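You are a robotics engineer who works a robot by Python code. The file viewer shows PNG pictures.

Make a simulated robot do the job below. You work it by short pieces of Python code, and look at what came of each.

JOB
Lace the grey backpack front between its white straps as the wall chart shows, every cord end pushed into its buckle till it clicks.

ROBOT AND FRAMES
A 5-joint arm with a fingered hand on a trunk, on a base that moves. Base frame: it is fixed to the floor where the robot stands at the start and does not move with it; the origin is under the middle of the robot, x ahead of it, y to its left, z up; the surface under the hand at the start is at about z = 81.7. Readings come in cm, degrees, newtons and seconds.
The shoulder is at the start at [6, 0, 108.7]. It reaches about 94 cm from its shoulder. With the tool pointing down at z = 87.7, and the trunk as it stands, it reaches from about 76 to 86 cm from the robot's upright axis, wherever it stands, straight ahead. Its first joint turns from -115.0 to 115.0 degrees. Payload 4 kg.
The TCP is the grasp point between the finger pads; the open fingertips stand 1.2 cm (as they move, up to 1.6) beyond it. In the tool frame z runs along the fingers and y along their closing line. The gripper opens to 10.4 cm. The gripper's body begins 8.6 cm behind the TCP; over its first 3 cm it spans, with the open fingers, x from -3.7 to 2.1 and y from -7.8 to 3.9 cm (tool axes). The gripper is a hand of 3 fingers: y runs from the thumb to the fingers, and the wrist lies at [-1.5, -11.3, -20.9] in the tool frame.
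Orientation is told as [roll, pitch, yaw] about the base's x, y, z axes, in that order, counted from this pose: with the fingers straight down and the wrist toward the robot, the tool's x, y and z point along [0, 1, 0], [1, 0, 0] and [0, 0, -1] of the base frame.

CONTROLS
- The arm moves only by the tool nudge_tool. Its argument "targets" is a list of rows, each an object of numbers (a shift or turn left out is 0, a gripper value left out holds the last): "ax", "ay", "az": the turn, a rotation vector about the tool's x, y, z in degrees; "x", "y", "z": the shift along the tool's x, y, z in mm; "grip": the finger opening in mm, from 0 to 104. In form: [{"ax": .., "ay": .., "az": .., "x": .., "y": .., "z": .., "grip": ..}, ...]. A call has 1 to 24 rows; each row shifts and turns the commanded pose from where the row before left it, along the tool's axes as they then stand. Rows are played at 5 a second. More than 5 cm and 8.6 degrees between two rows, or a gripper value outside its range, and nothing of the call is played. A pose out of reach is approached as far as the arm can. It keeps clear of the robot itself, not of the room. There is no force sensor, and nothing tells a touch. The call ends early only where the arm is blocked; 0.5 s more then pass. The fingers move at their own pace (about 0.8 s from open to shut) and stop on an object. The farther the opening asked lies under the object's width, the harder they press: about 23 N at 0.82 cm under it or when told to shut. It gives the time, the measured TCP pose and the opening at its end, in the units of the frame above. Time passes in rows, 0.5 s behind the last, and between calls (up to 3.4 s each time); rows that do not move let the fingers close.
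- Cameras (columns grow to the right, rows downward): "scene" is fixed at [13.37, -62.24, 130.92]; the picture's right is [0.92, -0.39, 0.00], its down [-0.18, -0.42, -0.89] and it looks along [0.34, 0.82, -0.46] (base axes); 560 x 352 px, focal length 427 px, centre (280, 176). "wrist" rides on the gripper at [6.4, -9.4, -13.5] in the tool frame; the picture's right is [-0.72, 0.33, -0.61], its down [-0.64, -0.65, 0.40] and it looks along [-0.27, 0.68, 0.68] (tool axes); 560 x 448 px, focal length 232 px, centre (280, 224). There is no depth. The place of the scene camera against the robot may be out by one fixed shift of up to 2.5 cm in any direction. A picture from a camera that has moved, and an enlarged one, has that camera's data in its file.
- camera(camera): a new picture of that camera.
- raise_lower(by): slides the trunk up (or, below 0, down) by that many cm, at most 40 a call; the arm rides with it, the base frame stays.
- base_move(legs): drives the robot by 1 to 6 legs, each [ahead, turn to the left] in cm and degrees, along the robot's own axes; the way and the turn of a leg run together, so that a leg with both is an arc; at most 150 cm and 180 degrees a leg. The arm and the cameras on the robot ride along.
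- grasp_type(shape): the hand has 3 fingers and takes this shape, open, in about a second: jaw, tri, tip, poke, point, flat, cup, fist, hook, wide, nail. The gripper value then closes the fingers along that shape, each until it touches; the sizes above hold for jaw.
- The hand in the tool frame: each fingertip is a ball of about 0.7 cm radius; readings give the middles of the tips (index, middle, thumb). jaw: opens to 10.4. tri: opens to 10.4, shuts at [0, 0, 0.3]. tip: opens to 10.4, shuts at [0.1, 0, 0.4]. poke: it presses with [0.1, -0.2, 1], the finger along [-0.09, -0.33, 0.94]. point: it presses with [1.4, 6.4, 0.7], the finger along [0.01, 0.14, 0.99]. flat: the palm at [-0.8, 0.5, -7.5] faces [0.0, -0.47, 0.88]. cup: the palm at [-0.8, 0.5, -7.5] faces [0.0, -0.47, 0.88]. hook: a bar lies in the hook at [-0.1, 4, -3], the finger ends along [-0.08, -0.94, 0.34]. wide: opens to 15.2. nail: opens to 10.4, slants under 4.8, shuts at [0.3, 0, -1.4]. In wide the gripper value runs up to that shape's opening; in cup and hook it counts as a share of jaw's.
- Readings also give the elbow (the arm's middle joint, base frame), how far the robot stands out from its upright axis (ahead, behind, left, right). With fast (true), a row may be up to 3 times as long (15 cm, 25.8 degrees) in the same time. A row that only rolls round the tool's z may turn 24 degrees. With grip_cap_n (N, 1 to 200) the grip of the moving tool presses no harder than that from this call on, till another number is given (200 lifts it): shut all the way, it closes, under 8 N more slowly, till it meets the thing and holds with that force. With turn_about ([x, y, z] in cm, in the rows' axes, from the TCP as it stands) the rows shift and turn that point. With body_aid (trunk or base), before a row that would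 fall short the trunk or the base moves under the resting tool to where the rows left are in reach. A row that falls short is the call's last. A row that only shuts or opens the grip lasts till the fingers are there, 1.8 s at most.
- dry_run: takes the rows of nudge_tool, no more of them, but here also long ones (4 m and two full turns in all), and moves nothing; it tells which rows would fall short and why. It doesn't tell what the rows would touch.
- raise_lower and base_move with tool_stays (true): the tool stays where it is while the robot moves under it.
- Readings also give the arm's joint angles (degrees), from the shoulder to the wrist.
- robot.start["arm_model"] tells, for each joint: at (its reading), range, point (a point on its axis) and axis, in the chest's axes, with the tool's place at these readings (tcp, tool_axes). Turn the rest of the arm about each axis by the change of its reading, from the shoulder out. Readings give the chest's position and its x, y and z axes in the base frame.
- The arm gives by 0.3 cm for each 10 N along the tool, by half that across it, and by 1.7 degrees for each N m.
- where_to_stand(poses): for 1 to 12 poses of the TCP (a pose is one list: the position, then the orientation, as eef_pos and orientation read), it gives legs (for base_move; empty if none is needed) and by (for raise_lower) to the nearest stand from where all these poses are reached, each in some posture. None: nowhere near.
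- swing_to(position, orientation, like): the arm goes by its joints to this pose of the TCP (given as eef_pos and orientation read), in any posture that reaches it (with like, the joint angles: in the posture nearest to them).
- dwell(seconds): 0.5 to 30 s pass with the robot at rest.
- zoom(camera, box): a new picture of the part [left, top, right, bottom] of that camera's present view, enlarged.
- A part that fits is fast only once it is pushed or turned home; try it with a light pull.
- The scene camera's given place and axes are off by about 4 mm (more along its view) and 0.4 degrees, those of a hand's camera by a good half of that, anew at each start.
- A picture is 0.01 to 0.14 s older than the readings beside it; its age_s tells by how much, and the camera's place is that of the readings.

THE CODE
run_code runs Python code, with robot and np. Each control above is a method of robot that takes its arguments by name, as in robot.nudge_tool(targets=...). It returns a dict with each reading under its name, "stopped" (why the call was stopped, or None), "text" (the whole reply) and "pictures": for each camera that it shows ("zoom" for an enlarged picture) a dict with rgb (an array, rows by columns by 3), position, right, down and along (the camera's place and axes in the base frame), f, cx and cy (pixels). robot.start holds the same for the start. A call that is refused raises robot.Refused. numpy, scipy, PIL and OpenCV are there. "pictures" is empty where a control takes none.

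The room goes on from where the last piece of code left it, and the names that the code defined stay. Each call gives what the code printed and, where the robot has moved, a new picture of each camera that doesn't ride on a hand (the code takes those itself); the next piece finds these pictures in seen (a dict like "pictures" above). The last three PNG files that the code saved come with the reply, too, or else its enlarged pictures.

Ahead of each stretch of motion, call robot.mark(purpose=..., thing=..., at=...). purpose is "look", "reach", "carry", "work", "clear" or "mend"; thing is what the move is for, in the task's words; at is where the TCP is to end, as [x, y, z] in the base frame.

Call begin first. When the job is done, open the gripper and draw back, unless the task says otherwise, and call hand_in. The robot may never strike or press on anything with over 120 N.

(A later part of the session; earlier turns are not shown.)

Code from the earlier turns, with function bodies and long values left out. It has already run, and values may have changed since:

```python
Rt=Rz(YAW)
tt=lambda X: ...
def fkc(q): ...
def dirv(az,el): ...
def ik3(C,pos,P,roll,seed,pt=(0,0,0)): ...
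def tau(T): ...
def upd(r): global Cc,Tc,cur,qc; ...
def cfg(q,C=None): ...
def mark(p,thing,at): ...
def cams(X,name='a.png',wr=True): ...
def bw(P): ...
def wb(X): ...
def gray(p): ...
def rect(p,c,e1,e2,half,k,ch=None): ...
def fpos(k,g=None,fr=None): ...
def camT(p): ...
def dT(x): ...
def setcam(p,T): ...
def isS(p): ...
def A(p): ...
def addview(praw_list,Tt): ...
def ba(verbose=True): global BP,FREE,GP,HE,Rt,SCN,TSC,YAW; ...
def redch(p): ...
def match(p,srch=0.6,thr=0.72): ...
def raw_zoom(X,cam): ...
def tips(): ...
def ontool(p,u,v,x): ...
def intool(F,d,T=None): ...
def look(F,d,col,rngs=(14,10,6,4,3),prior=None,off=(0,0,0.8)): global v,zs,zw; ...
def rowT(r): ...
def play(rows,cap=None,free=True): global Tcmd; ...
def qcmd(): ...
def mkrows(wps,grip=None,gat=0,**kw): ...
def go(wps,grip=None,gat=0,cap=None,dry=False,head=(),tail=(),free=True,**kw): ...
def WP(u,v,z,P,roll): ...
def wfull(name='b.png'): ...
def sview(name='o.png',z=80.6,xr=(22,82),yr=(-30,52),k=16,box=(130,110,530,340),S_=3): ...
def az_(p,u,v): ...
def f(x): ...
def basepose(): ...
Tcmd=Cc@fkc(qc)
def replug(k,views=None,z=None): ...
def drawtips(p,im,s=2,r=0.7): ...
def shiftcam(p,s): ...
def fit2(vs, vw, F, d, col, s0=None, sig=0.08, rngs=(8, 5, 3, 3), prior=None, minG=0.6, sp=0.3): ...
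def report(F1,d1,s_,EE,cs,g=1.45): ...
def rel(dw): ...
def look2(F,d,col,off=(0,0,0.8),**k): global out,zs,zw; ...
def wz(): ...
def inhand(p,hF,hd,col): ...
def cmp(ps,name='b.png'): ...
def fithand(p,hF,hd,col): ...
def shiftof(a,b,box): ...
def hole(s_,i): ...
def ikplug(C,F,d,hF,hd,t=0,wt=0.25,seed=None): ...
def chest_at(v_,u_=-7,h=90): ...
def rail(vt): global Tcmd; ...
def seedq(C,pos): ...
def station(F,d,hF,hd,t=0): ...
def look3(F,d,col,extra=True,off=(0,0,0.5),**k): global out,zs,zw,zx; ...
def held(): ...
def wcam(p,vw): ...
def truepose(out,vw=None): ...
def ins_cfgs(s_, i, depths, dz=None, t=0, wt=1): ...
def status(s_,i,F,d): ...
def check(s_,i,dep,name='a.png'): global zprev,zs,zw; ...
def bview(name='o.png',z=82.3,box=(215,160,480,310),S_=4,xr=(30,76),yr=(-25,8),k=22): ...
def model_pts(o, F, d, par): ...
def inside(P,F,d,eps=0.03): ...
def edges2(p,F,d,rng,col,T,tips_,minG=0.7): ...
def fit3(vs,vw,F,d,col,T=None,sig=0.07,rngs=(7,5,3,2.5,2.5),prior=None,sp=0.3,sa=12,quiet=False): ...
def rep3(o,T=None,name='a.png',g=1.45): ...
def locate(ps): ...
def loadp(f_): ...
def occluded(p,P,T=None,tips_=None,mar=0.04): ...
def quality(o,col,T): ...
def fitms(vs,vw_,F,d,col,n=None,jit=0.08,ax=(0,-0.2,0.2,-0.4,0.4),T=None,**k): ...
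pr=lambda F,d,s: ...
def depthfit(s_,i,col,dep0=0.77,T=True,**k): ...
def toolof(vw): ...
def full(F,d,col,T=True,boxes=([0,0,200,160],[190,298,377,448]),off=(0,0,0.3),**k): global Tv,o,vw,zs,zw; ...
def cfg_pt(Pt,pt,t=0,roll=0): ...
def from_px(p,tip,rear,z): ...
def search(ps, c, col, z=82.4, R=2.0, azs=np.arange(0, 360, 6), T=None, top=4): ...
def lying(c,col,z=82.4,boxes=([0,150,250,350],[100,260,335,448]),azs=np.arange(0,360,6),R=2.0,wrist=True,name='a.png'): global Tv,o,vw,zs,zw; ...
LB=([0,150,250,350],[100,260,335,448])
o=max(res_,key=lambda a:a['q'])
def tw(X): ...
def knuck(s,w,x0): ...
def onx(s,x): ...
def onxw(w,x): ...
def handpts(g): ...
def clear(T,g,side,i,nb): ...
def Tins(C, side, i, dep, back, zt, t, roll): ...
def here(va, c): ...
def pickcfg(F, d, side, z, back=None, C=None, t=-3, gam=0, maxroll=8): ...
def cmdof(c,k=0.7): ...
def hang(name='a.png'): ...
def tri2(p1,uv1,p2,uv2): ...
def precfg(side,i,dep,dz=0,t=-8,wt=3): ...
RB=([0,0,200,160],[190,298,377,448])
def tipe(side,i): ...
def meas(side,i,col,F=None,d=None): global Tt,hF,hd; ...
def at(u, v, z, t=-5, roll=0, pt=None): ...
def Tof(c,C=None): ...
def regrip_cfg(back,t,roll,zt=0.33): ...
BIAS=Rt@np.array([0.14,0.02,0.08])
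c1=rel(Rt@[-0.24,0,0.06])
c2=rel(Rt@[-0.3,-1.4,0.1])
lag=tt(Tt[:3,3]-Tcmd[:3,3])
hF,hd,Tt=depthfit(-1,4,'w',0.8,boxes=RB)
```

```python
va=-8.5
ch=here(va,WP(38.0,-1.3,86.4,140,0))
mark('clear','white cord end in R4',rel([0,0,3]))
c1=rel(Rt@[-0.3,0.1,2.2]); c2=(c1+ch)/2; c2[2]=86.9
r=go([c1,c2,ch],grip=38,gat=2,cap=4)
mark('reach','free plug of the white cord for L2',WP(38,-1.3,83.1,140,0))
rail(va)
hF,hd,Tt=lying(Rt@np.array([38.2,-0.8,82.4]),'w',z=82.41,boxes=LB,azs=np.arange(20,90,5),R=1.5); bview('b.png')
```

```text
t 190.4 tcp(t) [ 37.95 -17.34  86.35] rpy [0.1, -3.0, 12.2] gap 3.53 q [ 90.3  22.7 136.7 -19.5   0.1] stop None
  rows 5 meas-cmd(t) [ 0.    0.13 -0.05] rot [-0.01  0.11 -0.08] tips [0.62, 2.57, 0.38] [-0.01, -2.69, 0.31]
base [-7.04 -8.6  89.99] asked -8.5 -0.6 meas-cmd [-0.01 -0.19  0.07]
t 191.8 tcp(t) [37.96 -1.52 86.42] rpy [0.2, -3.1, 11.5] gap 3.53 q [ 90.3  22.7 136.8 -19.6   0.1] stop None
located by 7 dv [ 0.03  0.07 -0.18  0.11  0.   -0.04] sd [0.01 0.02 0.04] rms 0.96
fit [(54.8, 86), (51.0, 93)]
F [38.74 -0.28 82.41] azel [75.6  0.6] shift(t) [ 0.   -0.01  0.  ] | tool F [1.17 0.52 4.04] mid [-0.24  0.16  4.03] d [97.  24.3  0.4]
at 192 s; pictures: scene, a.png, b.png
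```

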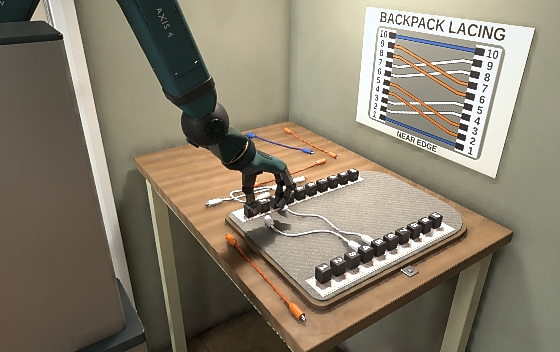

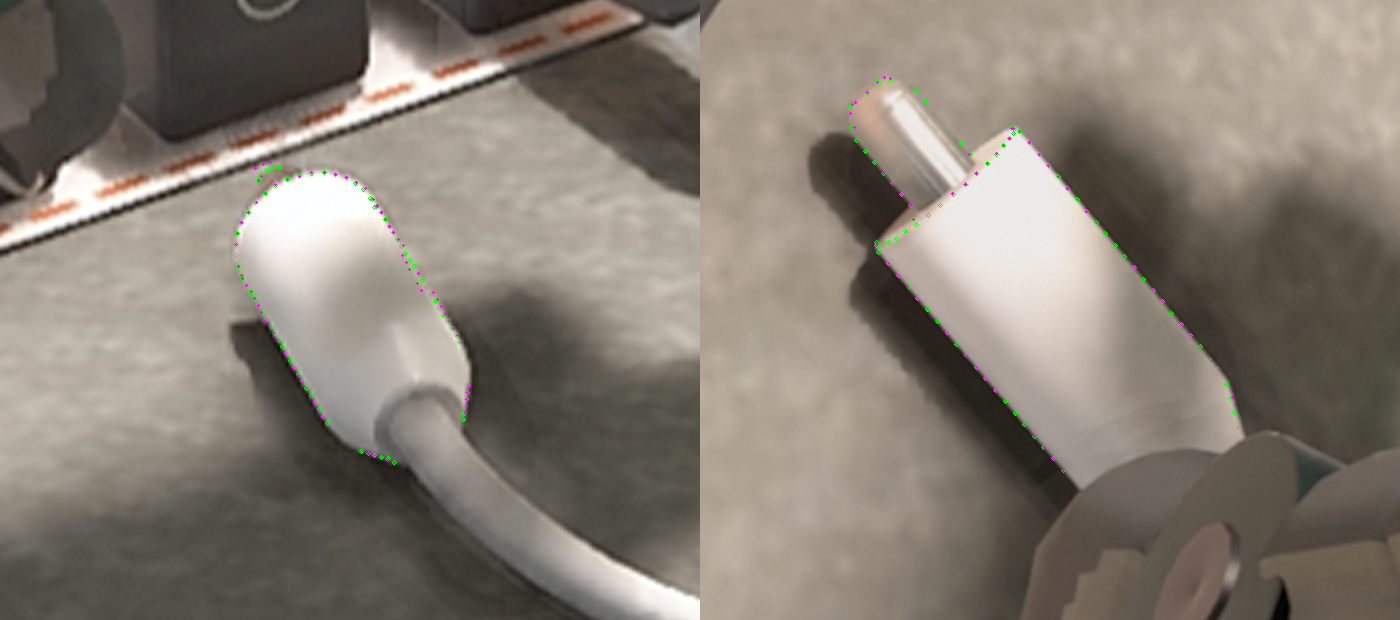

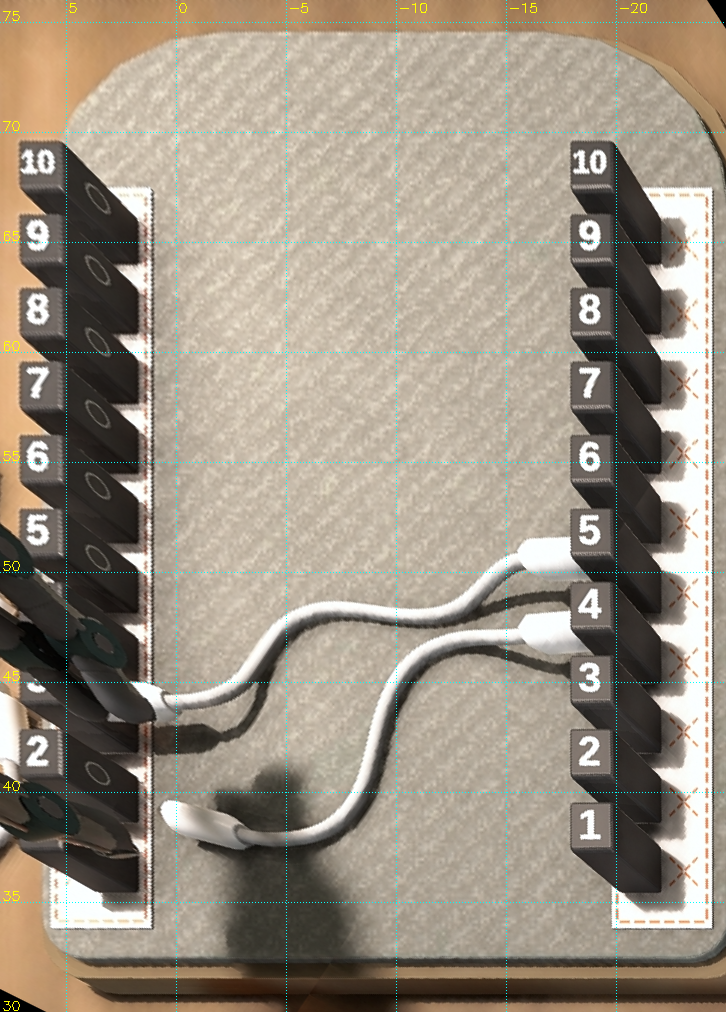

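```python
c=cmdof(WP(37.93,-1.5,83.1,140,0),0.5); c[:3]-=0.5*BIAS; cm=c.copy(); cm[2]+=1.2
r=go([cm,c],step=1.5,grip=30,free=False,tail=[{},dict(grip=0)],cap=4)
meas(1,2,'w',Rt@np.array([38.1,-0.2,82.42]),Rt@dirv(84,0)); print(tt(Tt[:3,3]))
```

```text
t 194.5 tcp(t) [37.76 -1.44 83.18] rpy [0.1, -3.1, 11.5] gap 0.75 q [ 90.5  28.5 136.5 -25.1   0. ] stop None
  rows 6 meas-cmd(t) [-0.08  0.05  0.14] rot [-0.11  0.05 -0.18] tips [0.59, 1.2, 0.42] [-0.05, -1.23, 0.33]
located by 4 dv [-0.01  0.03 -0.08  0.08 -0.01 -0.09] sd [0.01 0.03 0.04] rms 0.77
fit [(30.8, 46), (47.5, 83)] q 59 sd [0.02 0.04 0.03 0.24 0.27]
F [38.08 -0.23 82.39] azel [79.   0.1] shift(t) [ 0.02 -0.03 -0.01] | tool F [1.25 0.2  0.81] mid [-0.17 -0.07  0.8 ] d [98.3 18.4  0.8]
pin tip: du -1.70 dz -0.93 depth -1.57  angle 11.0
  true-cmd [-0.01  0.01  0.15] [[0.59, 1.2, 0.42], [-1.08, 0.88, 0.38], [-0.05, -1.23, 0.33]]
[37.83 -1.48 83.19]
at 195 s; pictures: scene, a.png
```

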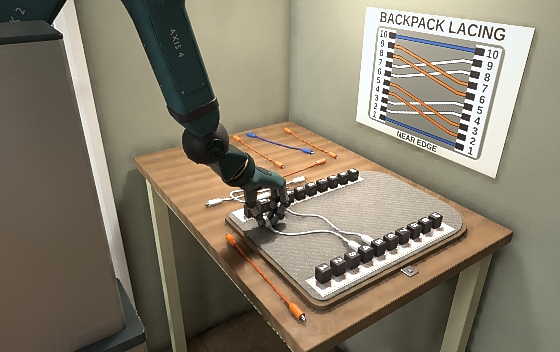

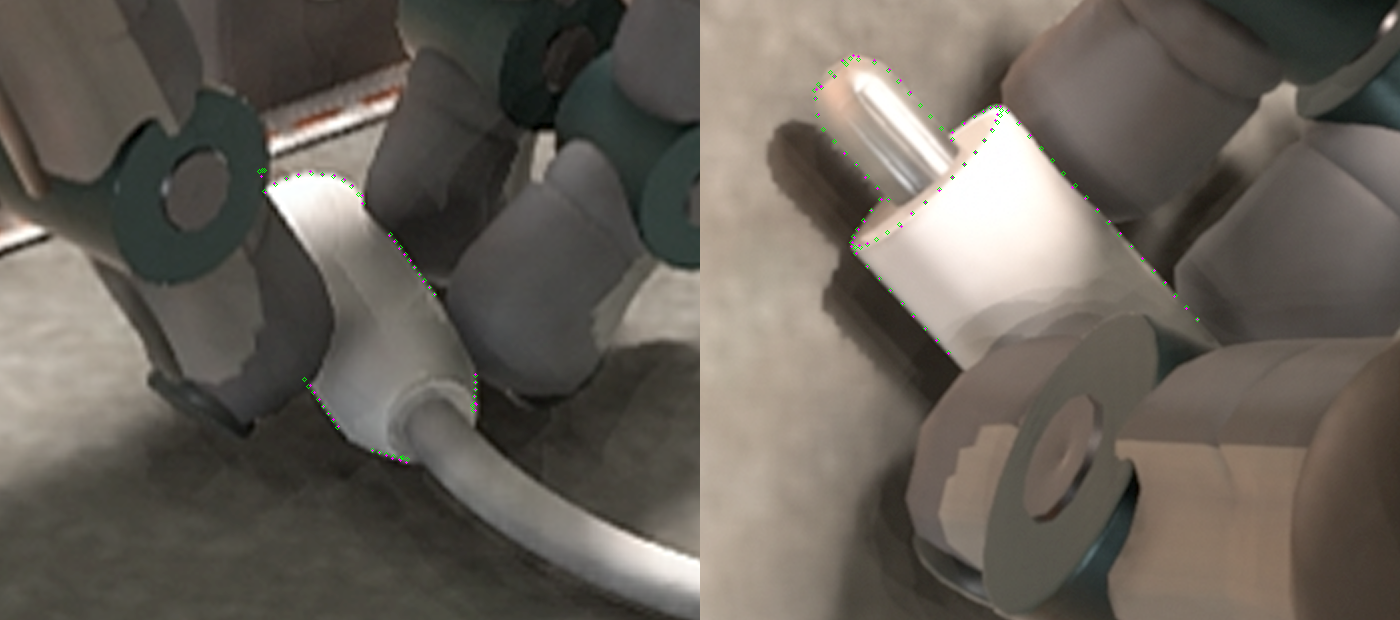

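```python
c6=cmdof(precfg(1,2,-0.45,0.0,t=-13,wt=3),0.7); print(precfg.m,c6[3:])
mark('work','white cord end into buckle L2',c6)
c5=(cfg(qcmd())+c6)/2; c5[2]=c6[2]
r=go([c5,c6],step=0.9,astep=4,free=False)
meas(1,2,'w')
```

```text
5.181743056973626 [129.69  -7.25]
t 196.0 tcp(t) [39.61 -0.31 84.18] rpy [-5.8, -13.4, 19.4] gap 0.69 q [ 88.5  30.4 138.6 -39.6  -7.3] stop None
  rows 5 meas-cmd(t) [-0.03  0.03  0.04] rot [-0.39 -0.06 -0.04] tips [0.64, 1.1, 0.4] [-0.05, -1.23, 0.33]
located by 5 dv [-0.01 -0.08 -0.09  0.02 -0.03 -0.03] sd [0.01 0.03 0.04] rms 0.74
fit [(26.2, 43), (51.6, 81)] q 59 sd [0.02 0.04 0.03 0.27 0.23]
F [39.91  0.87 83.27] azel [87.  -4.2] shift(t) [ 0.02 -0.02 -0.01] | tool F [1.25 0.13 0.84] mid [-0.18 -0.11  0.82] d [98.7 16.1  1.5]
pin tip: du 0.00 dz -0.12 depth -0.45  angle 5.2
  true-cmd [0.08 0.01 0.04] [[0.64, 1.1, 0.4], [-1.08, 0.88, 0.38], [-0.05, -1.23, 0.33]]
at 196 s; pictures: scene, a.png
```

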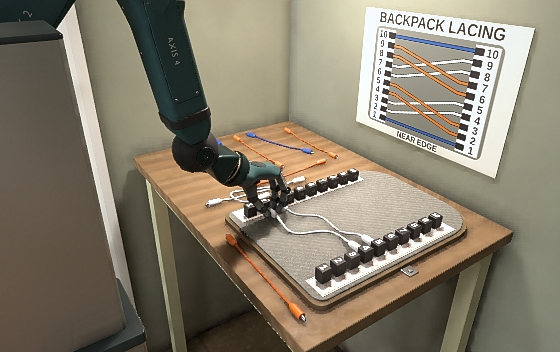

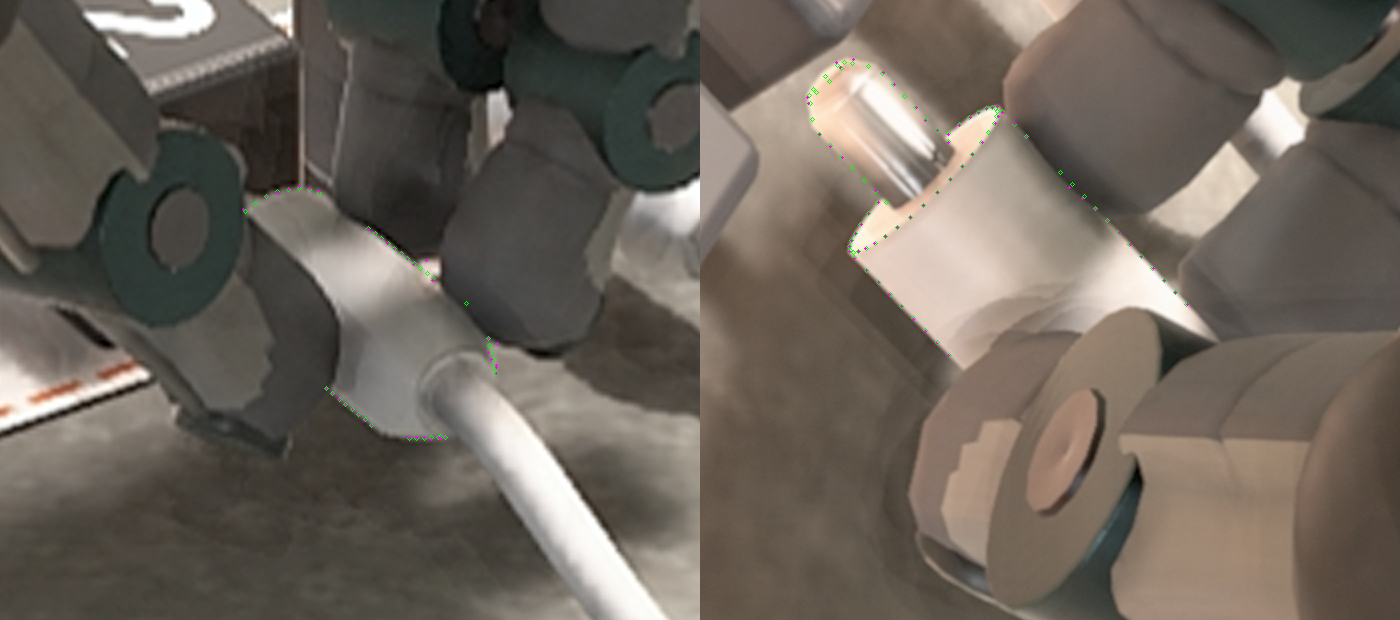

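```python
def centre(side,i,col,to=-0.1,tol=0.075,n=2):
    for k in range(n):
        du,dep,dz=tipe(side,i)
        if abs(du)<tol and abs(dz)<tol and dep>-0.4: return True
        go([rel(Rt@[-du*0.9,side*(to-dep),-dz*0.85])],step=0.3,ease=False,free=False); meas(side,i,col)
    du,dep,dz=tipe(side,i); return abs(du)<tol and abs(dz)<tol
def enter(side,i,col,over=0.55,extra=(0,0)):
    du,dep,dz=tipe(side,i); H,dH=hole(side,i)
    go([rel(Rt@[-du*0.5,side*(0.1-dep),-dz*0.5]),rel(Rt@[-du*0.5-0.06+extra[0],side*(over-dep),-dz*0.5+extra[1]])],step=0.22,ease=False,free=False)
    meas(side,i,col,H+(0.17-.88)*dH,o['d'])
if centre(1,2,'w'): enter(1,2,'w',extra=(0.1,-0.05))
```

```text
t 196.8 tcp(t) [39.61 -0.03 84.24] rpy [-5.8, -13.3, 19.9] gap 0.65 q [ 88.   30.4 138.6 -39.5  -7.2] stop None
  rows 2 meas-cmd(t) [-0.05 -0.04  0.01] rot [-0.3  -0.05 -0.12] tips [0.58, 0.75, 0.3] [0.02, -0.75, 0.14]
located by 4 dv [-0.01 -0.06 -0.06  0.07 -0.03 -0.04] sd [0.01 0.03 0.05] rms 0.76
fit [(6.7, 33), (17.7, 51)] q 12 sd [0.04 0.04 0.04 0.78 0.71]
F [39.87  1.37 83.38] azel [76.2 -5.9] shift(t) [ 0.05 -0.    0.05] | tool F [1.3  0.08 0.8 ] mid [-0.05 -0.4   0.67] d [93.7 33.7  9.2]
pin tip: du 0.12 dz -0.04 depth 0.02  angle 15.0
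  true-cmd [0.09 0.12 0.03] [[0.58, 0.75, 0.3], [-1.1, 0.63, 0.35], [0.02, -0.75, 0.14]]
t 197.5 tcp(t) [39.47 -0.15 84.09] rpy [-5.9, -13.3, 19.8] gap 0.0 q [ 88.1  30.3 138.8 -39.6  -7.3] stop None
  rows 1 meas-cmd(t) [-0.09 -0.03 -0.16] rot [-0.3  -0.13 -0.17] tips [0.64, 0.48, 0.36] [0.1, -0.53, 0.16]
located by 5 dv [ 0.06 -0.02 -0.05  0.07 -0.01 -0.1 ] sd [0.01 0.03 0.04] rms 0.66
fit [(14.9, 48), (20.4, 79)] q 16 sd [0.02 0.04 0.03 0.6  0.56]
F [39.45  0.64 83.27] azel [76.2 -5.2] shift(t) [-0.02  0.01 -0.01] | tool F [ 0.76 -0.22  0.89] mid [-0.6  -0.71  0.78] d [93.8 33.8  7.7]
pin tip: du -0.29 dz -0.14 depth -0.71  angle 14.7
  true-cmd [-0.03  0.09  0.01] [[0.64, 0.48, 0.36], [-1.09, 0.31, 0.4], [0.1, -0.53, 0.16]]
at 198 s; pictures: scene, a.png
```

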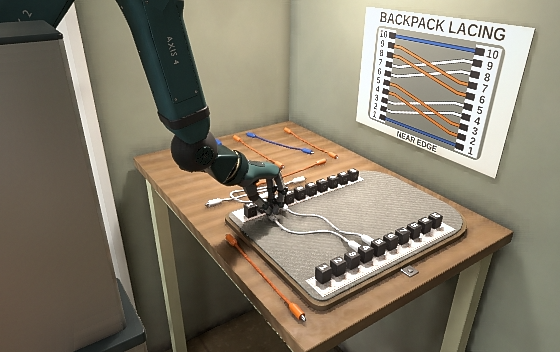

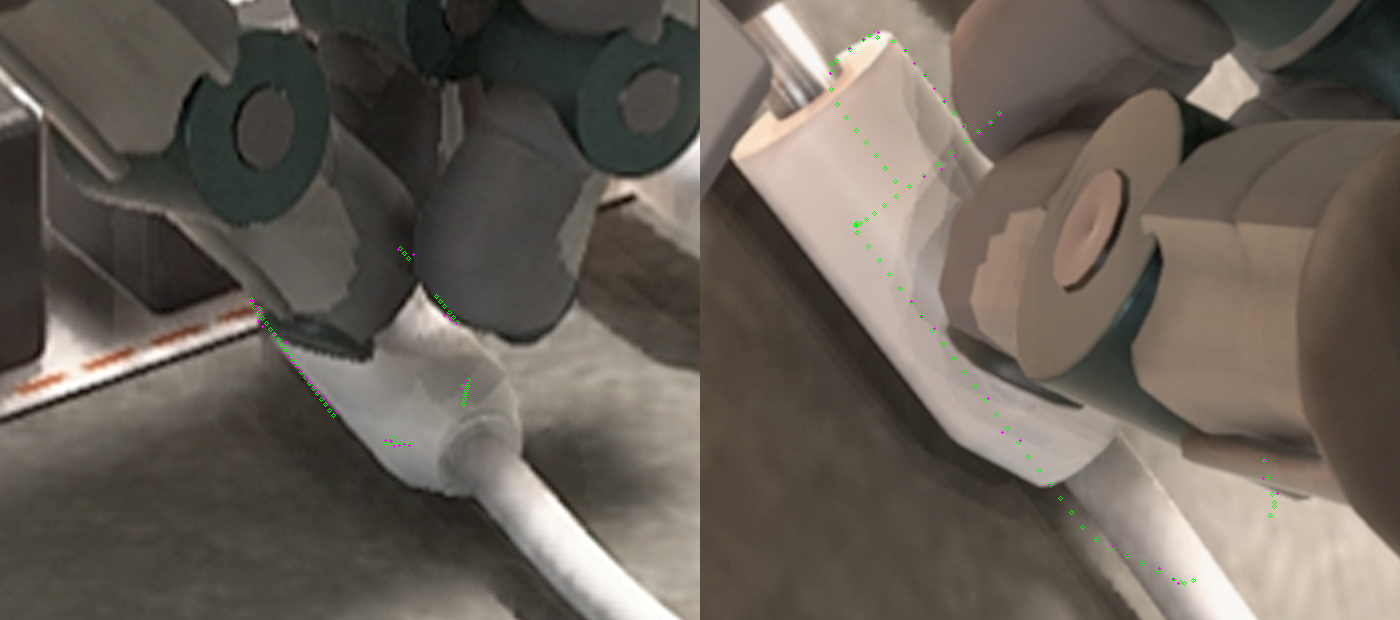

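```python
hF,hd,Tt=lying(Rt@np.array([39.6,0.0,82.4]),'w',z=82.43,boxes=LB,azs=np.arange(55,110,5),R=1.3)
```

```text
located by 5 dv [ 0.06 -0.02 -0.05  0.07 -0.01 -0.1 ] sd [0.01 0.03 0.04] rms 0.66
fit [(27.9, 53), (44.6, 69)]
F [40.02  1.21 82.41] azel [83.2  0.5] shift(t) [ 0.02 -0.04 -0.01] | tool F [1.4  0.17 1.8 ] mid [-0.   -0.19  1.87] d [96.7 25.  -4.9]
at 198 s; pictures: a.png
```

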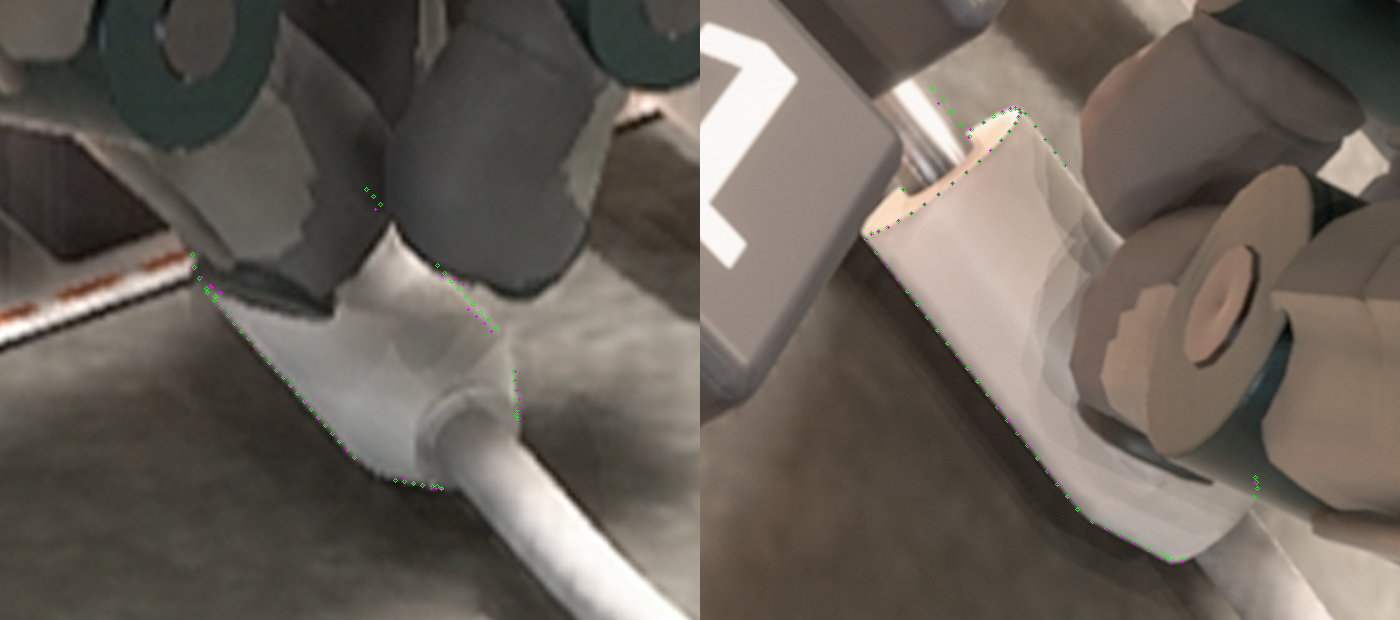

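```python
B=lambda c: c-np.r_[Rt@[0.05,0.05,0.1],0,0]
mark('mend','dropped white plug at L2',WP(38.2,-0.7,83.05,140,0))
r=go([B(WP(39.7,-0.1,83.8,133,0)),B(WP(39.75,-0.1,83.2,135,4))],step=0.5,astep=4.5,head=[dict(grip=18)],tail=[dict(grip=0)],cap=2.5,free=False)
print(cur['fingertips'])
r=go([B(WP(39.3,-0.3,83.4,136,2)),B(WP(38.2,-0.7,83.3,139,-5)),B(WP(38.2,-0.7,83.12,140,-5))],step=0.7,astep=4.5,ease=False,tail=[dict(grip=20)],free=False)
hF,hd,Tt=lying(Rt@np.array([38.3,-0.7,82.4]),'w',z=82.41,boxes=LB,azs=np.arange(65,115,5),R=1.5); print(tt(Tt[:3,3]),tt(Tcmd[:3,3]))
```

```text
t 200.8 tcp(t) [39.78 -0.09 83.23] rpy [2.9, -7.9, 9.5] gap 0.56 q [ 89.1  31.1 135.5 -31.6   4. ] stop None
  rows 7 meas-cmd(t) [0.08 0.06 0.13] rot [0.01 0.04 0.02] tips [0.61, 1.11, 0.37] [0.01, -1.18, 0.25]
[[0.61, 1.11, 0.37], [-1.1, 0.92, 0.38], [0.01, -1.18, 0.25]]
t 202.6 tcp(t) [38.22 -0.59 83.  ] rpy [-3.1, -3.0, 16.7] gap 2.11 q [ 89.   29.1 135.4 -24.6  -4.8] stop None
  rows 4 meas-cmd(t) [ 0.07  0.16 -0.02] rot [-0.11  0.11  0.03] tips [0.61, 1.71, 0.4] [0.06, -1.81, 0.34]
located by 2 dv [-0.08 -0.02 -0.01 -0.01 -0.   -0.  ] sd [0.01 0.04 0.06] rms 0.35
fit [(43.0, 83), (59.0, 91)]
F [38.41  0.74 82.41] azel [87.4 -0.3] shift(t) [ 0.03 -0.06 -0.01] | tool F [1.46 0.2  0.58] mid [0.02 0.01 0.64] d [99.1 12.9 -4.2]
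[38.3  -0.7  83.05] [38.15 -0.75 83.02]
at 203 s; pictures: scene, a.png
```

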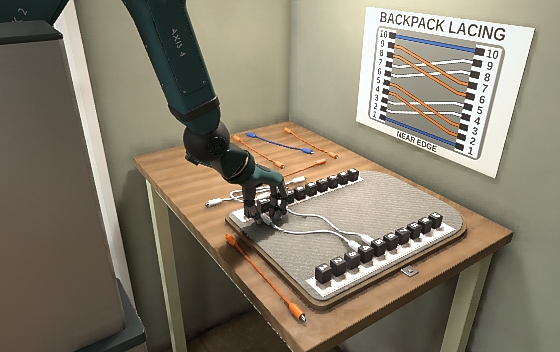

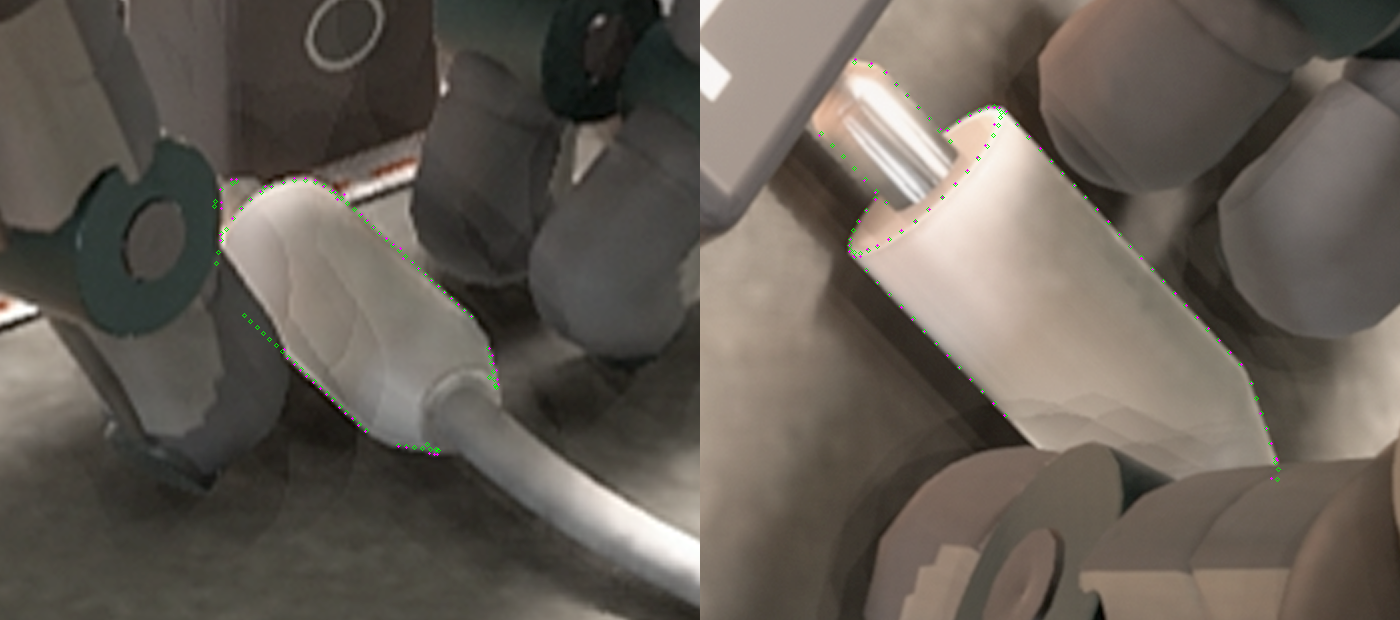

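```python
r=go([B(WP(38.3,-0.5,83.1,140,0))],step=0.7,astep=5,ease=False,tail=[dict(grip=0)],cap=3,free=False)
meas(1,2,'w',o['F'],o['d']); print(tt(Tt[:3,3])); wfull('b.png')
```

```text
t 204.4 tcp(t) [38.24 -0.4  83.02] rpy [0.0, -3.0, 12.7] gap 0.78 q [ 89.2  29.2 135.5 -24.8   0. ] stop None
  rows 3 meas-cmd(t) [-0.01  0.15  0.02] rot [-0.01  0.01 -0.12] tips [0.62, 1.04, 0.41] [-0.05, -1.23, 0.29]
located by 3 dv [ 0.11 -0.09 -0.06 -0.07  0.02 -0.05] sd [0.01 0.03 0.05] rms 0.66
fit [(32.2, 55), (52.1, 76)] q 65 sd [0.02 0.04 0.03 0.25 0.29]
F [38.27  0.76 82.35] azel [91.4 -0.5] shift(t) [ 0.03 -0.03 -0.  ] | tool F [ 1.21 -0.07  0.68] mid [-0.24 -0.06  0.67] d [100.   -1.    0.9]
pin tip: du -1.71 dz -0.98 depth -0.56  angle 1.5
  true-cmd [0.07 0.1  0.04] [[0.62, 1.04, 0.41], [-1.12, 1.19, 0.4], [-0.05, -1.23, 0.29]]
[38.32 -0.45 83.04]
at 204 s; pictures: scene, a.png, b.png
```

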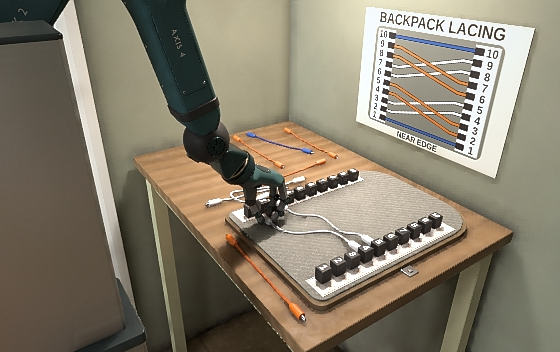

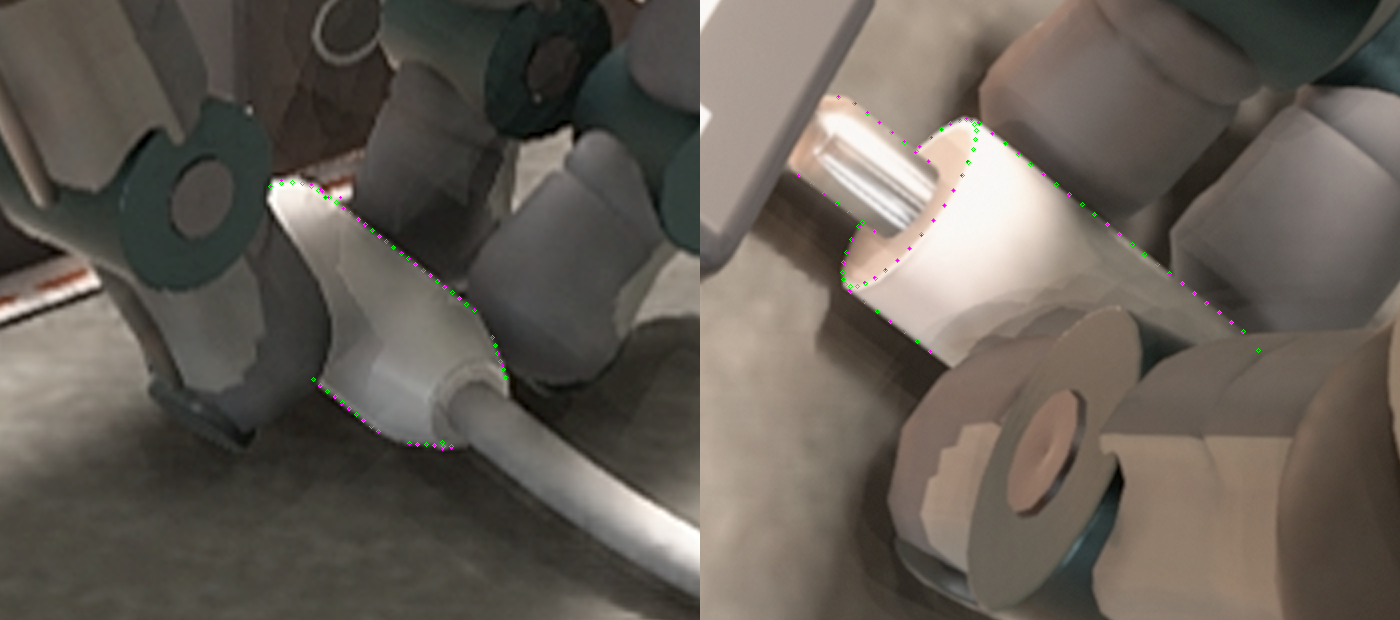

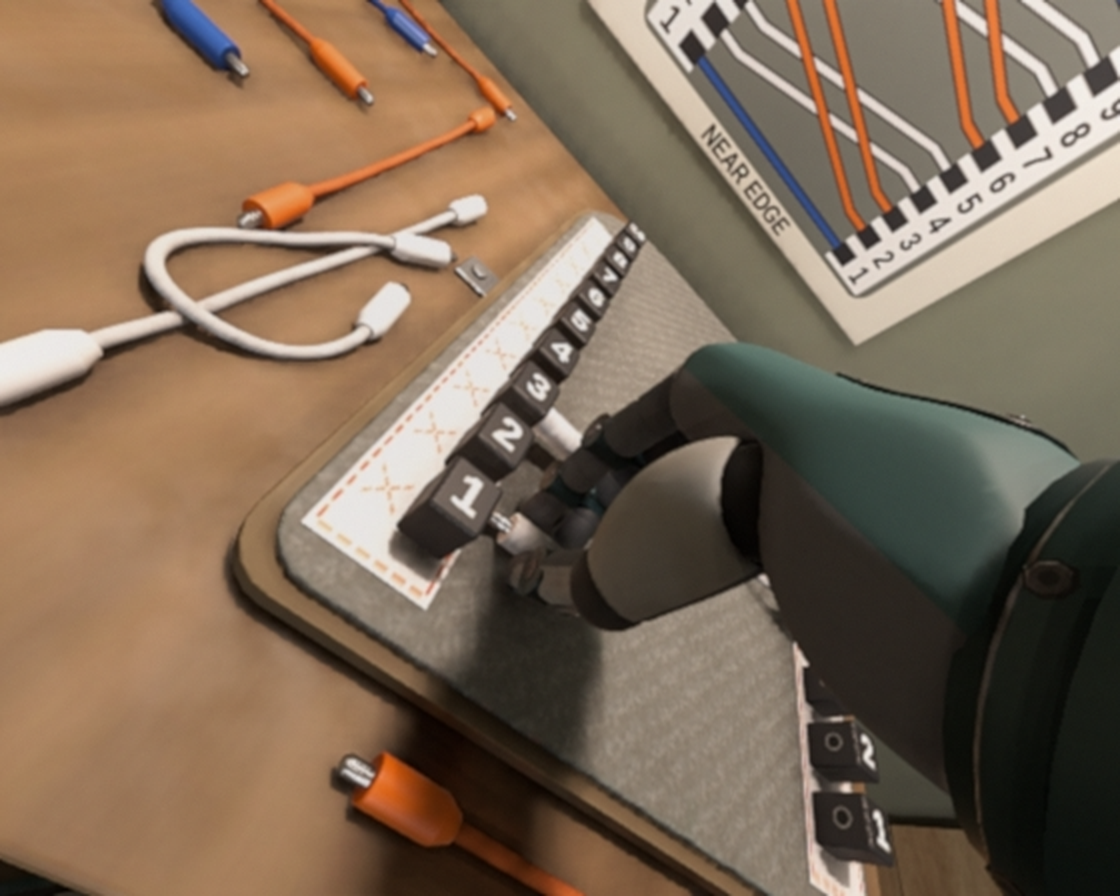

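```python
LB=([0,150,250,350],[100,260,335,448],[160,120,330,290],[350,290,490,448])
def okfit(): 
    ok=o['q']>22; 
    if not ok: print('POOR FIT')
    return ok
def centre(side,i,col,to=-0.17,tol=0.075,n=2):
    for k in range(n):
        du,dep,dz=tipe(side,i)
        if not okfit(): return False
        if abs(du)<tol and abs(dz)<tol and dep>-0.4: return True
        go([rel(Rt@[-du*0.9,side*(to-dep),-dz*0.85])],step=0.3,ease=False,free=False); meas(side,i,col)
    du,dep,dz=tipe(side,i); return okfit() and abs(du)<tol and abs(dz)<tol
c6=cmdof(precfg(1,2,-0.3,0.0,t=-13,wt=3),0.7); print(precfg.m,c6[3:])
mark('work','white cord end into buckle L2',c6)
c5=(cfg(qcmd())+c6)/2; c5[2]=c6[2]
r=go([c5,c6],step=0.9,astep=5,free=False)
meas(1,2,'w'); print(centre(1,2,'w'))
```

```text
0.9719848244946941 [129.99   1.66]
t 205.5 tcp(t) [39.72 -0.26 84.  ] rpy [1.1, -12.9, 11.8] gap 0.77 q [ 89.   30.8 138.4 -39.1   1.4] stop None
  rows 4 meas-cmd(t) [-0.11  0.02  0.05] rot [ 0.11 -0.12 -0.39] tips [0.62, 1.04, 0.41] [-0.05, -1.23, 0.29]
located by 23 dv [ 0.04  0.05 -0.05  0.2   0.02 -0.05] sd [0.   0.01 0.01] rms 1.07
fit [(29.9, 58), (47.4, 79)] q 57 sd [0.01 0.01 0.01 0.28 0.27]
F [39.83  1.   83.29] azel [90.9  0.2] shift(t) [ 0. -0. -0.] | tool F [ 1.21 -0.05  0.74] mid [-0.24 -0.03  0.72] d [100.   -1.6   1.2]
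pin tip: du -0.13 dz -0.03 depth -0.32  angle 0.9
  true-cmd [-0.1   0.05  0.05] [[0.62, 1.04, 0.41], [-1.12, 1.19, 0.4], [-0.05, -1.23, 0.29]]
t 205.9 tcp(t) [39.91  0.06 83.81] rpy [1.2, -13.0, 11.7] gap 0.77 q [ 88.8  31.2 137.9 -39.1   1.6] stop None
  rows 1 meas-cmd(t) [-0.05  0.19 -0.15] rot [ 0.   -0.08 -0.12] tips [0.62, 1.04, 0.41] [-0.05, -1.23, 0.29]
located by 22 dv [-0.03  0.06 -0.06  0.04  0.09 -0.03] sd [0.   0.01 0.01] rms 0.94
fit [(30.1, 57), (47.2, 73)] q 58 sd [0.01 0.01 0.01 0.27 0.26]
F [40.1   1.19 83.18] azel [91.1  0.4] shift(t) [ 0. -0. -0.] | tool F [ 1.2  -0.03  0.77] mid [-0.25 -0.01  0.75] d [100.   -1.7   1.1]
pin tip: du 0.13 dz -0.14 depth -0.13  angle 1.1
  true-cmd [ 0.01  0.1  -0.05] [[0.62, 1.04, 0.41], [-1.12, 1.19, 0.4], [-0.05, -1.23, 0.29]]
t 206.4 tcp(t) [39.85 -0.02 83.92] rpy [1.2, -13.0, 11.7] gap 0.77 q [ 88.9  30.8 138.2 -39.    1.5] stop None
  rows 1 meas-cmd(t) [-0.02  0.15 -0.14] rot [ 0.   -0.07 -0.16] tips [0.62, 1.04, 0.41] [-0.05, -1.23, 0.29]
located by 22 dv [-0.04 -0.1  -0.02  0.09  0.07  0.04] sd [0.   0.01 0.01] rms 0.88
fit [(29.0, 58), (47.3, 75)] q 56 sd [0.01 0.01 0.01 0.29 0.27]
F [39.94  1.15 83.39] azel [91.2  0.5] shift(t) [ 0.01 -0.    0.01] | tool F [ 1.2  -0.03  0.77] mid [-0.25 -0.    0.76] d [100.   -2.    0.8]
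pin tip: du -0.03 dz 0.07 depth -0.17  angle 1.4
  true-cmd [-0.06  0.09  0.06] [[0.62, 1.04, 0.41], [-1.12, 1.19, 0.4], [-0.05, -1.23, 0.29]]
False
at 206 s; pictures: scene, a.png
```

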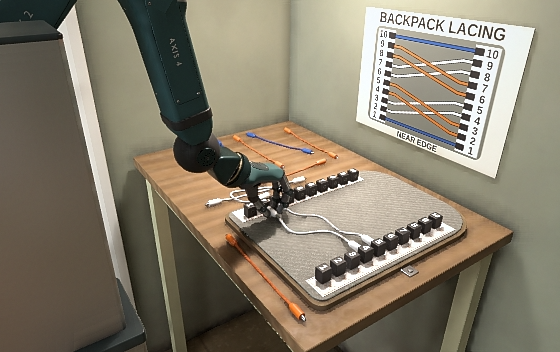

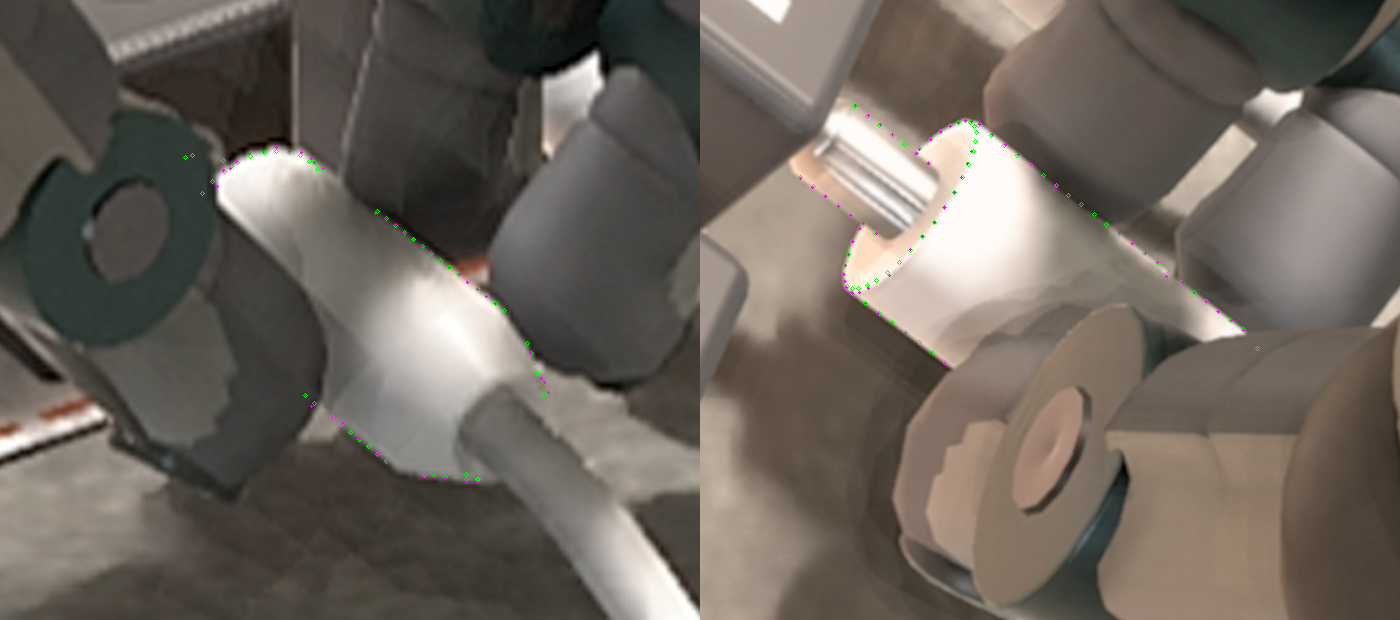

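```python
def enter(side,i,col,over=0.5,extra=(0,0),cap=4):
    du,dep,dz=tipe(side,i); H,dH=hole(side,i)
    go([rel(Rt@[-du*0.45,side*(0.08-dep),-dz*0.45]),rel(Rt@[-du*0.45-0.04+extra[0],side*(over-dep),-dz*0.45+extra[1]])],step=0.24,ease=False,free=False,cap=cap)
    meas(side,i,col,H+(0.17-.88)*dH,o['d'])
enter(1,2,'w',over=0.42)
```

```text
t 207.3 tcp(t) [39.89  0.47 84.08] rpy [1.3, -13.0, 12.3] gap 0.7 q [ 88.2  30.9 138.1 -38.9   1.6] stop None
  rows 3 meas-cmd(t) [0.04 0.05 0.06] rot [-0.    0.   -0.04] tips [0.46, 1.09, 0.34] [-0.07, -1.12, 0.29]
located by 22 dv [-0.07 -0.09  0.03  0.11  0.03  0.  ] sd [0.   0.01 0.01] rms 0.89
fit [(28.7, 60), (36.8, 59)] q 48 sd [0.01 0.01 0.01 0.3  0.28]
F [39.98  1.51 83.33] azel [91.   0.4] shift(t) [ 0. -0.  0.] | tool F [ 1.06 -0.06  0.8 ] mid [-0.39 -0.05  0.78] d [100.   -0.7   1.6]
pin tip: du 0.01 dz 0.00 depth 0.19  angle 1.1
  true-cmd [0.02 0.01 0.08] [[0.46, 1.09, 0.34], [-1.1, 1.16, 0.31], [-0.07, -1.12, 0.29]]
at 207 s; pictures: scene, a.png
```

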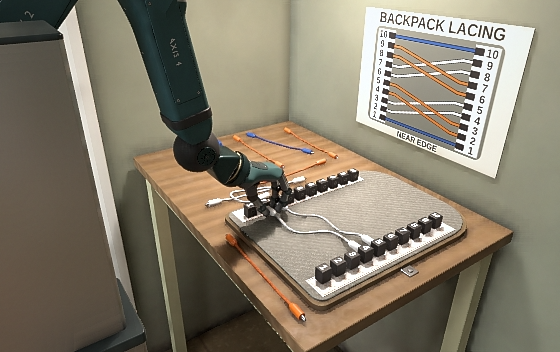

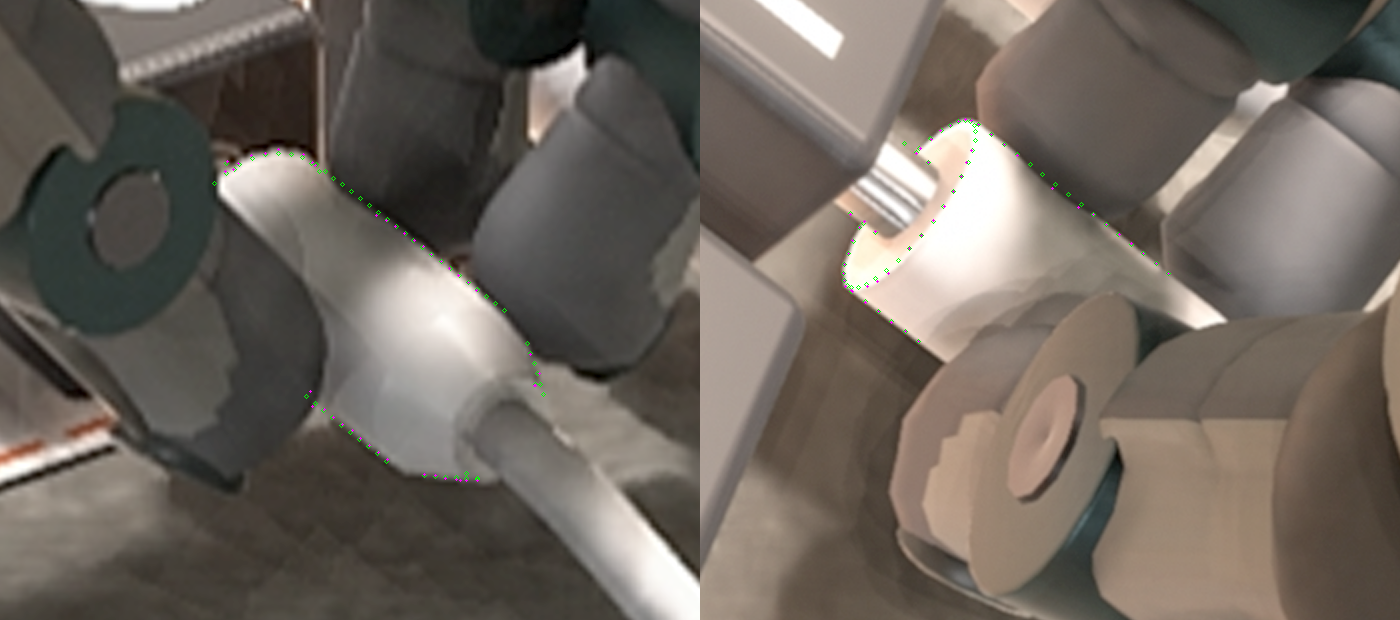

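```python
def regrip(side,i,col,back,t,roll,op=17,du=-0.05):
    b=0.6*(Tt[:3,3]-Tcmd[:3,3]); b=Rt@(tt(b)*[1,0,1])
    H,dH=hole(side,i); X=o['F']-back*(0.5*o['d']+0.5*dH)+Rt@[du,0,0]; q,e=ik3(Cc,X,143+t,roll,qc,pt=(0,0,0.33)); c=cfg(q)
    print('clear',clear(Cc@fkc(q),0.7+op/20,side,i,(-1,1))); c[:3]-=b
    cm=cfg(qcmd())*0.35+c*0.65; cm[2]+=0.08
    go([cm,c],step=0.35,astep=3,ease=False,head=[dict(grip=op)],free=False); meas(side,i,col,o['F'],o['d'])
regrip(1,2,'w',1.8,-15,4)
```

```text
clear {'buckle': 1.33, -1: -0.29, 1: 0.34}
t 209.2 tcp(t) [39.89 -0.32 83.45] rpy [3.2, -14.9, 9.5] gap 1.63 q [ 89.2  32.6 138.8 -43.3   3.9] stop None
  rows 4 meas-cmd(t) [ 0.05 -0.02 -0.14] rot [ 0.   -0.02 -0.21] tips [0.46, 1.56, 0.43] [-0.1, -1.64, 0.37]
located by 20 dv [ 0.05 -0.06 -0.01  0.12  0.17 -0.05] sd [0.   0.01 0.01] rms 0.99
fit [(51.1, 85), (53.1, 83)] q 79 sd [0.01 0.01 0.01 0.24 0.2 ]
F [39.97  1.51 83.28] azel [90.8  2.9] shift(t) [ 0.01 -0.01 -0.  ] | tool F [ 1.71 -0.03  0.45] mid [0.26 0.03 0.46] d [99.9 -4.1 -0.6]
pin tip: du 0.01 dz -0.00 depth 0.19  angle 3.0
  true-cmd [0.   0.09 0.04] [[0.46, 1.56, 0.43], [-1.05, 1.64, 0.47], [-0.1, -1.64, 0.37]]
at 209 s; pictures: scene, a.png
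```

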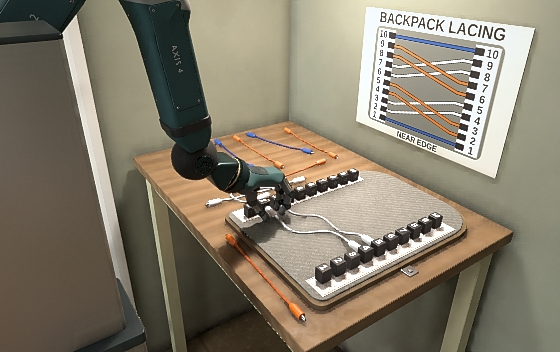

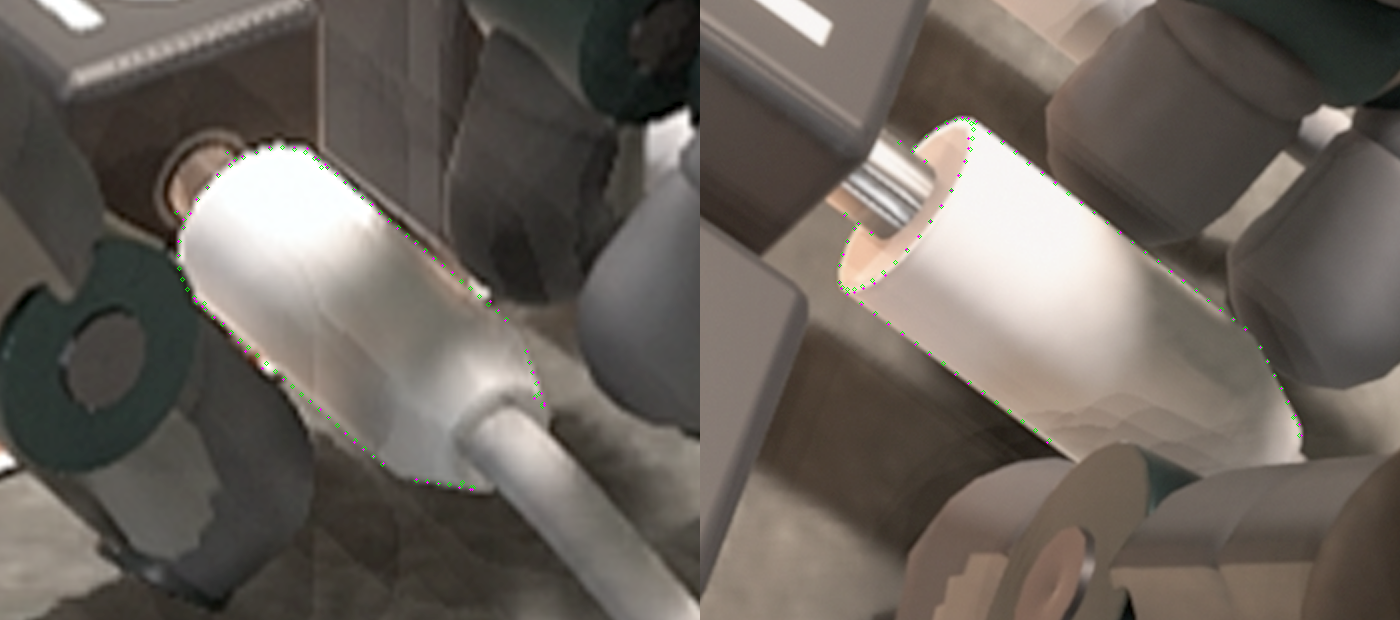

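```python
def dmeas(side,i,col,dep0):
    global hF,hd,Tt
    hF,hd,Tt=depthfit(side,i,col,dep0,boxes=RB if side<0 else LB); lag=tt(Tt[:3,3]-Tcmd[:3,3]); print('  true-cmd',lag,cur['fingertips']); return tipe(side,i)[1],tt(o['d']),lag
def push(side,i,col,du=-0.18):
    dep=tipe(side,i)[1]; d=tt(o['d']); mid=hF-(1.5 if side>0 else 2.0)*hd
    e=tt(Tt[:3,:3]@np.array([0,mid[1],mid[2]-0.35]))
    go([rel(Rt@[e[0]*0.7,0,e[2]*0.6])],step=0.4,ease=False,free=False,cap=22,tail=[dict(grip=0)])
    up=np.clip(d[2]*2.2,-0.15,0.2); su=np.clip(d[0]*2.2,-0.2,0.2)+du
    go([rel(Rt@[su,side*0.4,up]),rel(Rt@[su,side*(0.81-dep+0.62),up])],step=0.25,ease=False,free=False)
    return dmeas(side,i,col,0.7)
def more(side,i,col,adv):
    d=tt(o['d']); go([rel(Rt@[d[0]*2.6,side*adv*0.3,d[2]*2.0]),rel(Rt@[d[0]*2.6,side*adv,d[2]*2.0])],step=0.25,ease=False,free=False); return dmeas(side,i,col,0.78)
dep,d,lag=push(1,2,'w')
```

```text
t 210.3 tcp(t) [39.88 -0.35 83.45] rpy [3.1, -14.8, 9.5] gap 0.59 q [ 89.2  32.5 138.8 -43.2   3.8] stop None
  rows 2 meas-cmd(t) [ 0.   -0.06 -0.08] rot [ 0.11 -0.1  -0.23] tips [0.57, 1.01, 0.34] [-0.03, -1.29, 0.3]
t 211.8 tcp(t) [39.85  0.54 83.68] rpy [3.4, -15.2, 10.5] gap 0.31 q [ 88.1  32.5 139.  -43.8   4. ] stop None
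  rows 6 meas-cmd(t) [ 0.19 -0.4   0.04] rot [-0.32  0.06  0.27] tips [0.78, 1.15, 0.38] [-0.17, -0.99, 0.32]
located by 19 dv [-0.03 -0.12  0.01  0.1   0.12 -0.1 ] sd [0.   0.01 0.01] rms 0.97
fit [(23.3, 44), (12.7, 28)] q 25 sd [0.02 0.03 0.02 0.74 0.61]
F [40.01  2.14 83.3 ] azel [93.4  2.4] shift(t) [0.01 0.   0.01] | tool F [ 1.57 -0.02  0.56] mid [0.13 0.08 0.56] d [99.7 -7.1 -0.3]
pin tip: du 0.00 dz 0.01 depth 0.82  angle 4.2
  true-cmd [ 0.2  -0.4   0.11] [[0.78, 1.15, 0.38], [-1.18, 1.05, 0.5], [-0.17, -0.99, 0.32]]
at 212 s; pictures: scene, a.png
```

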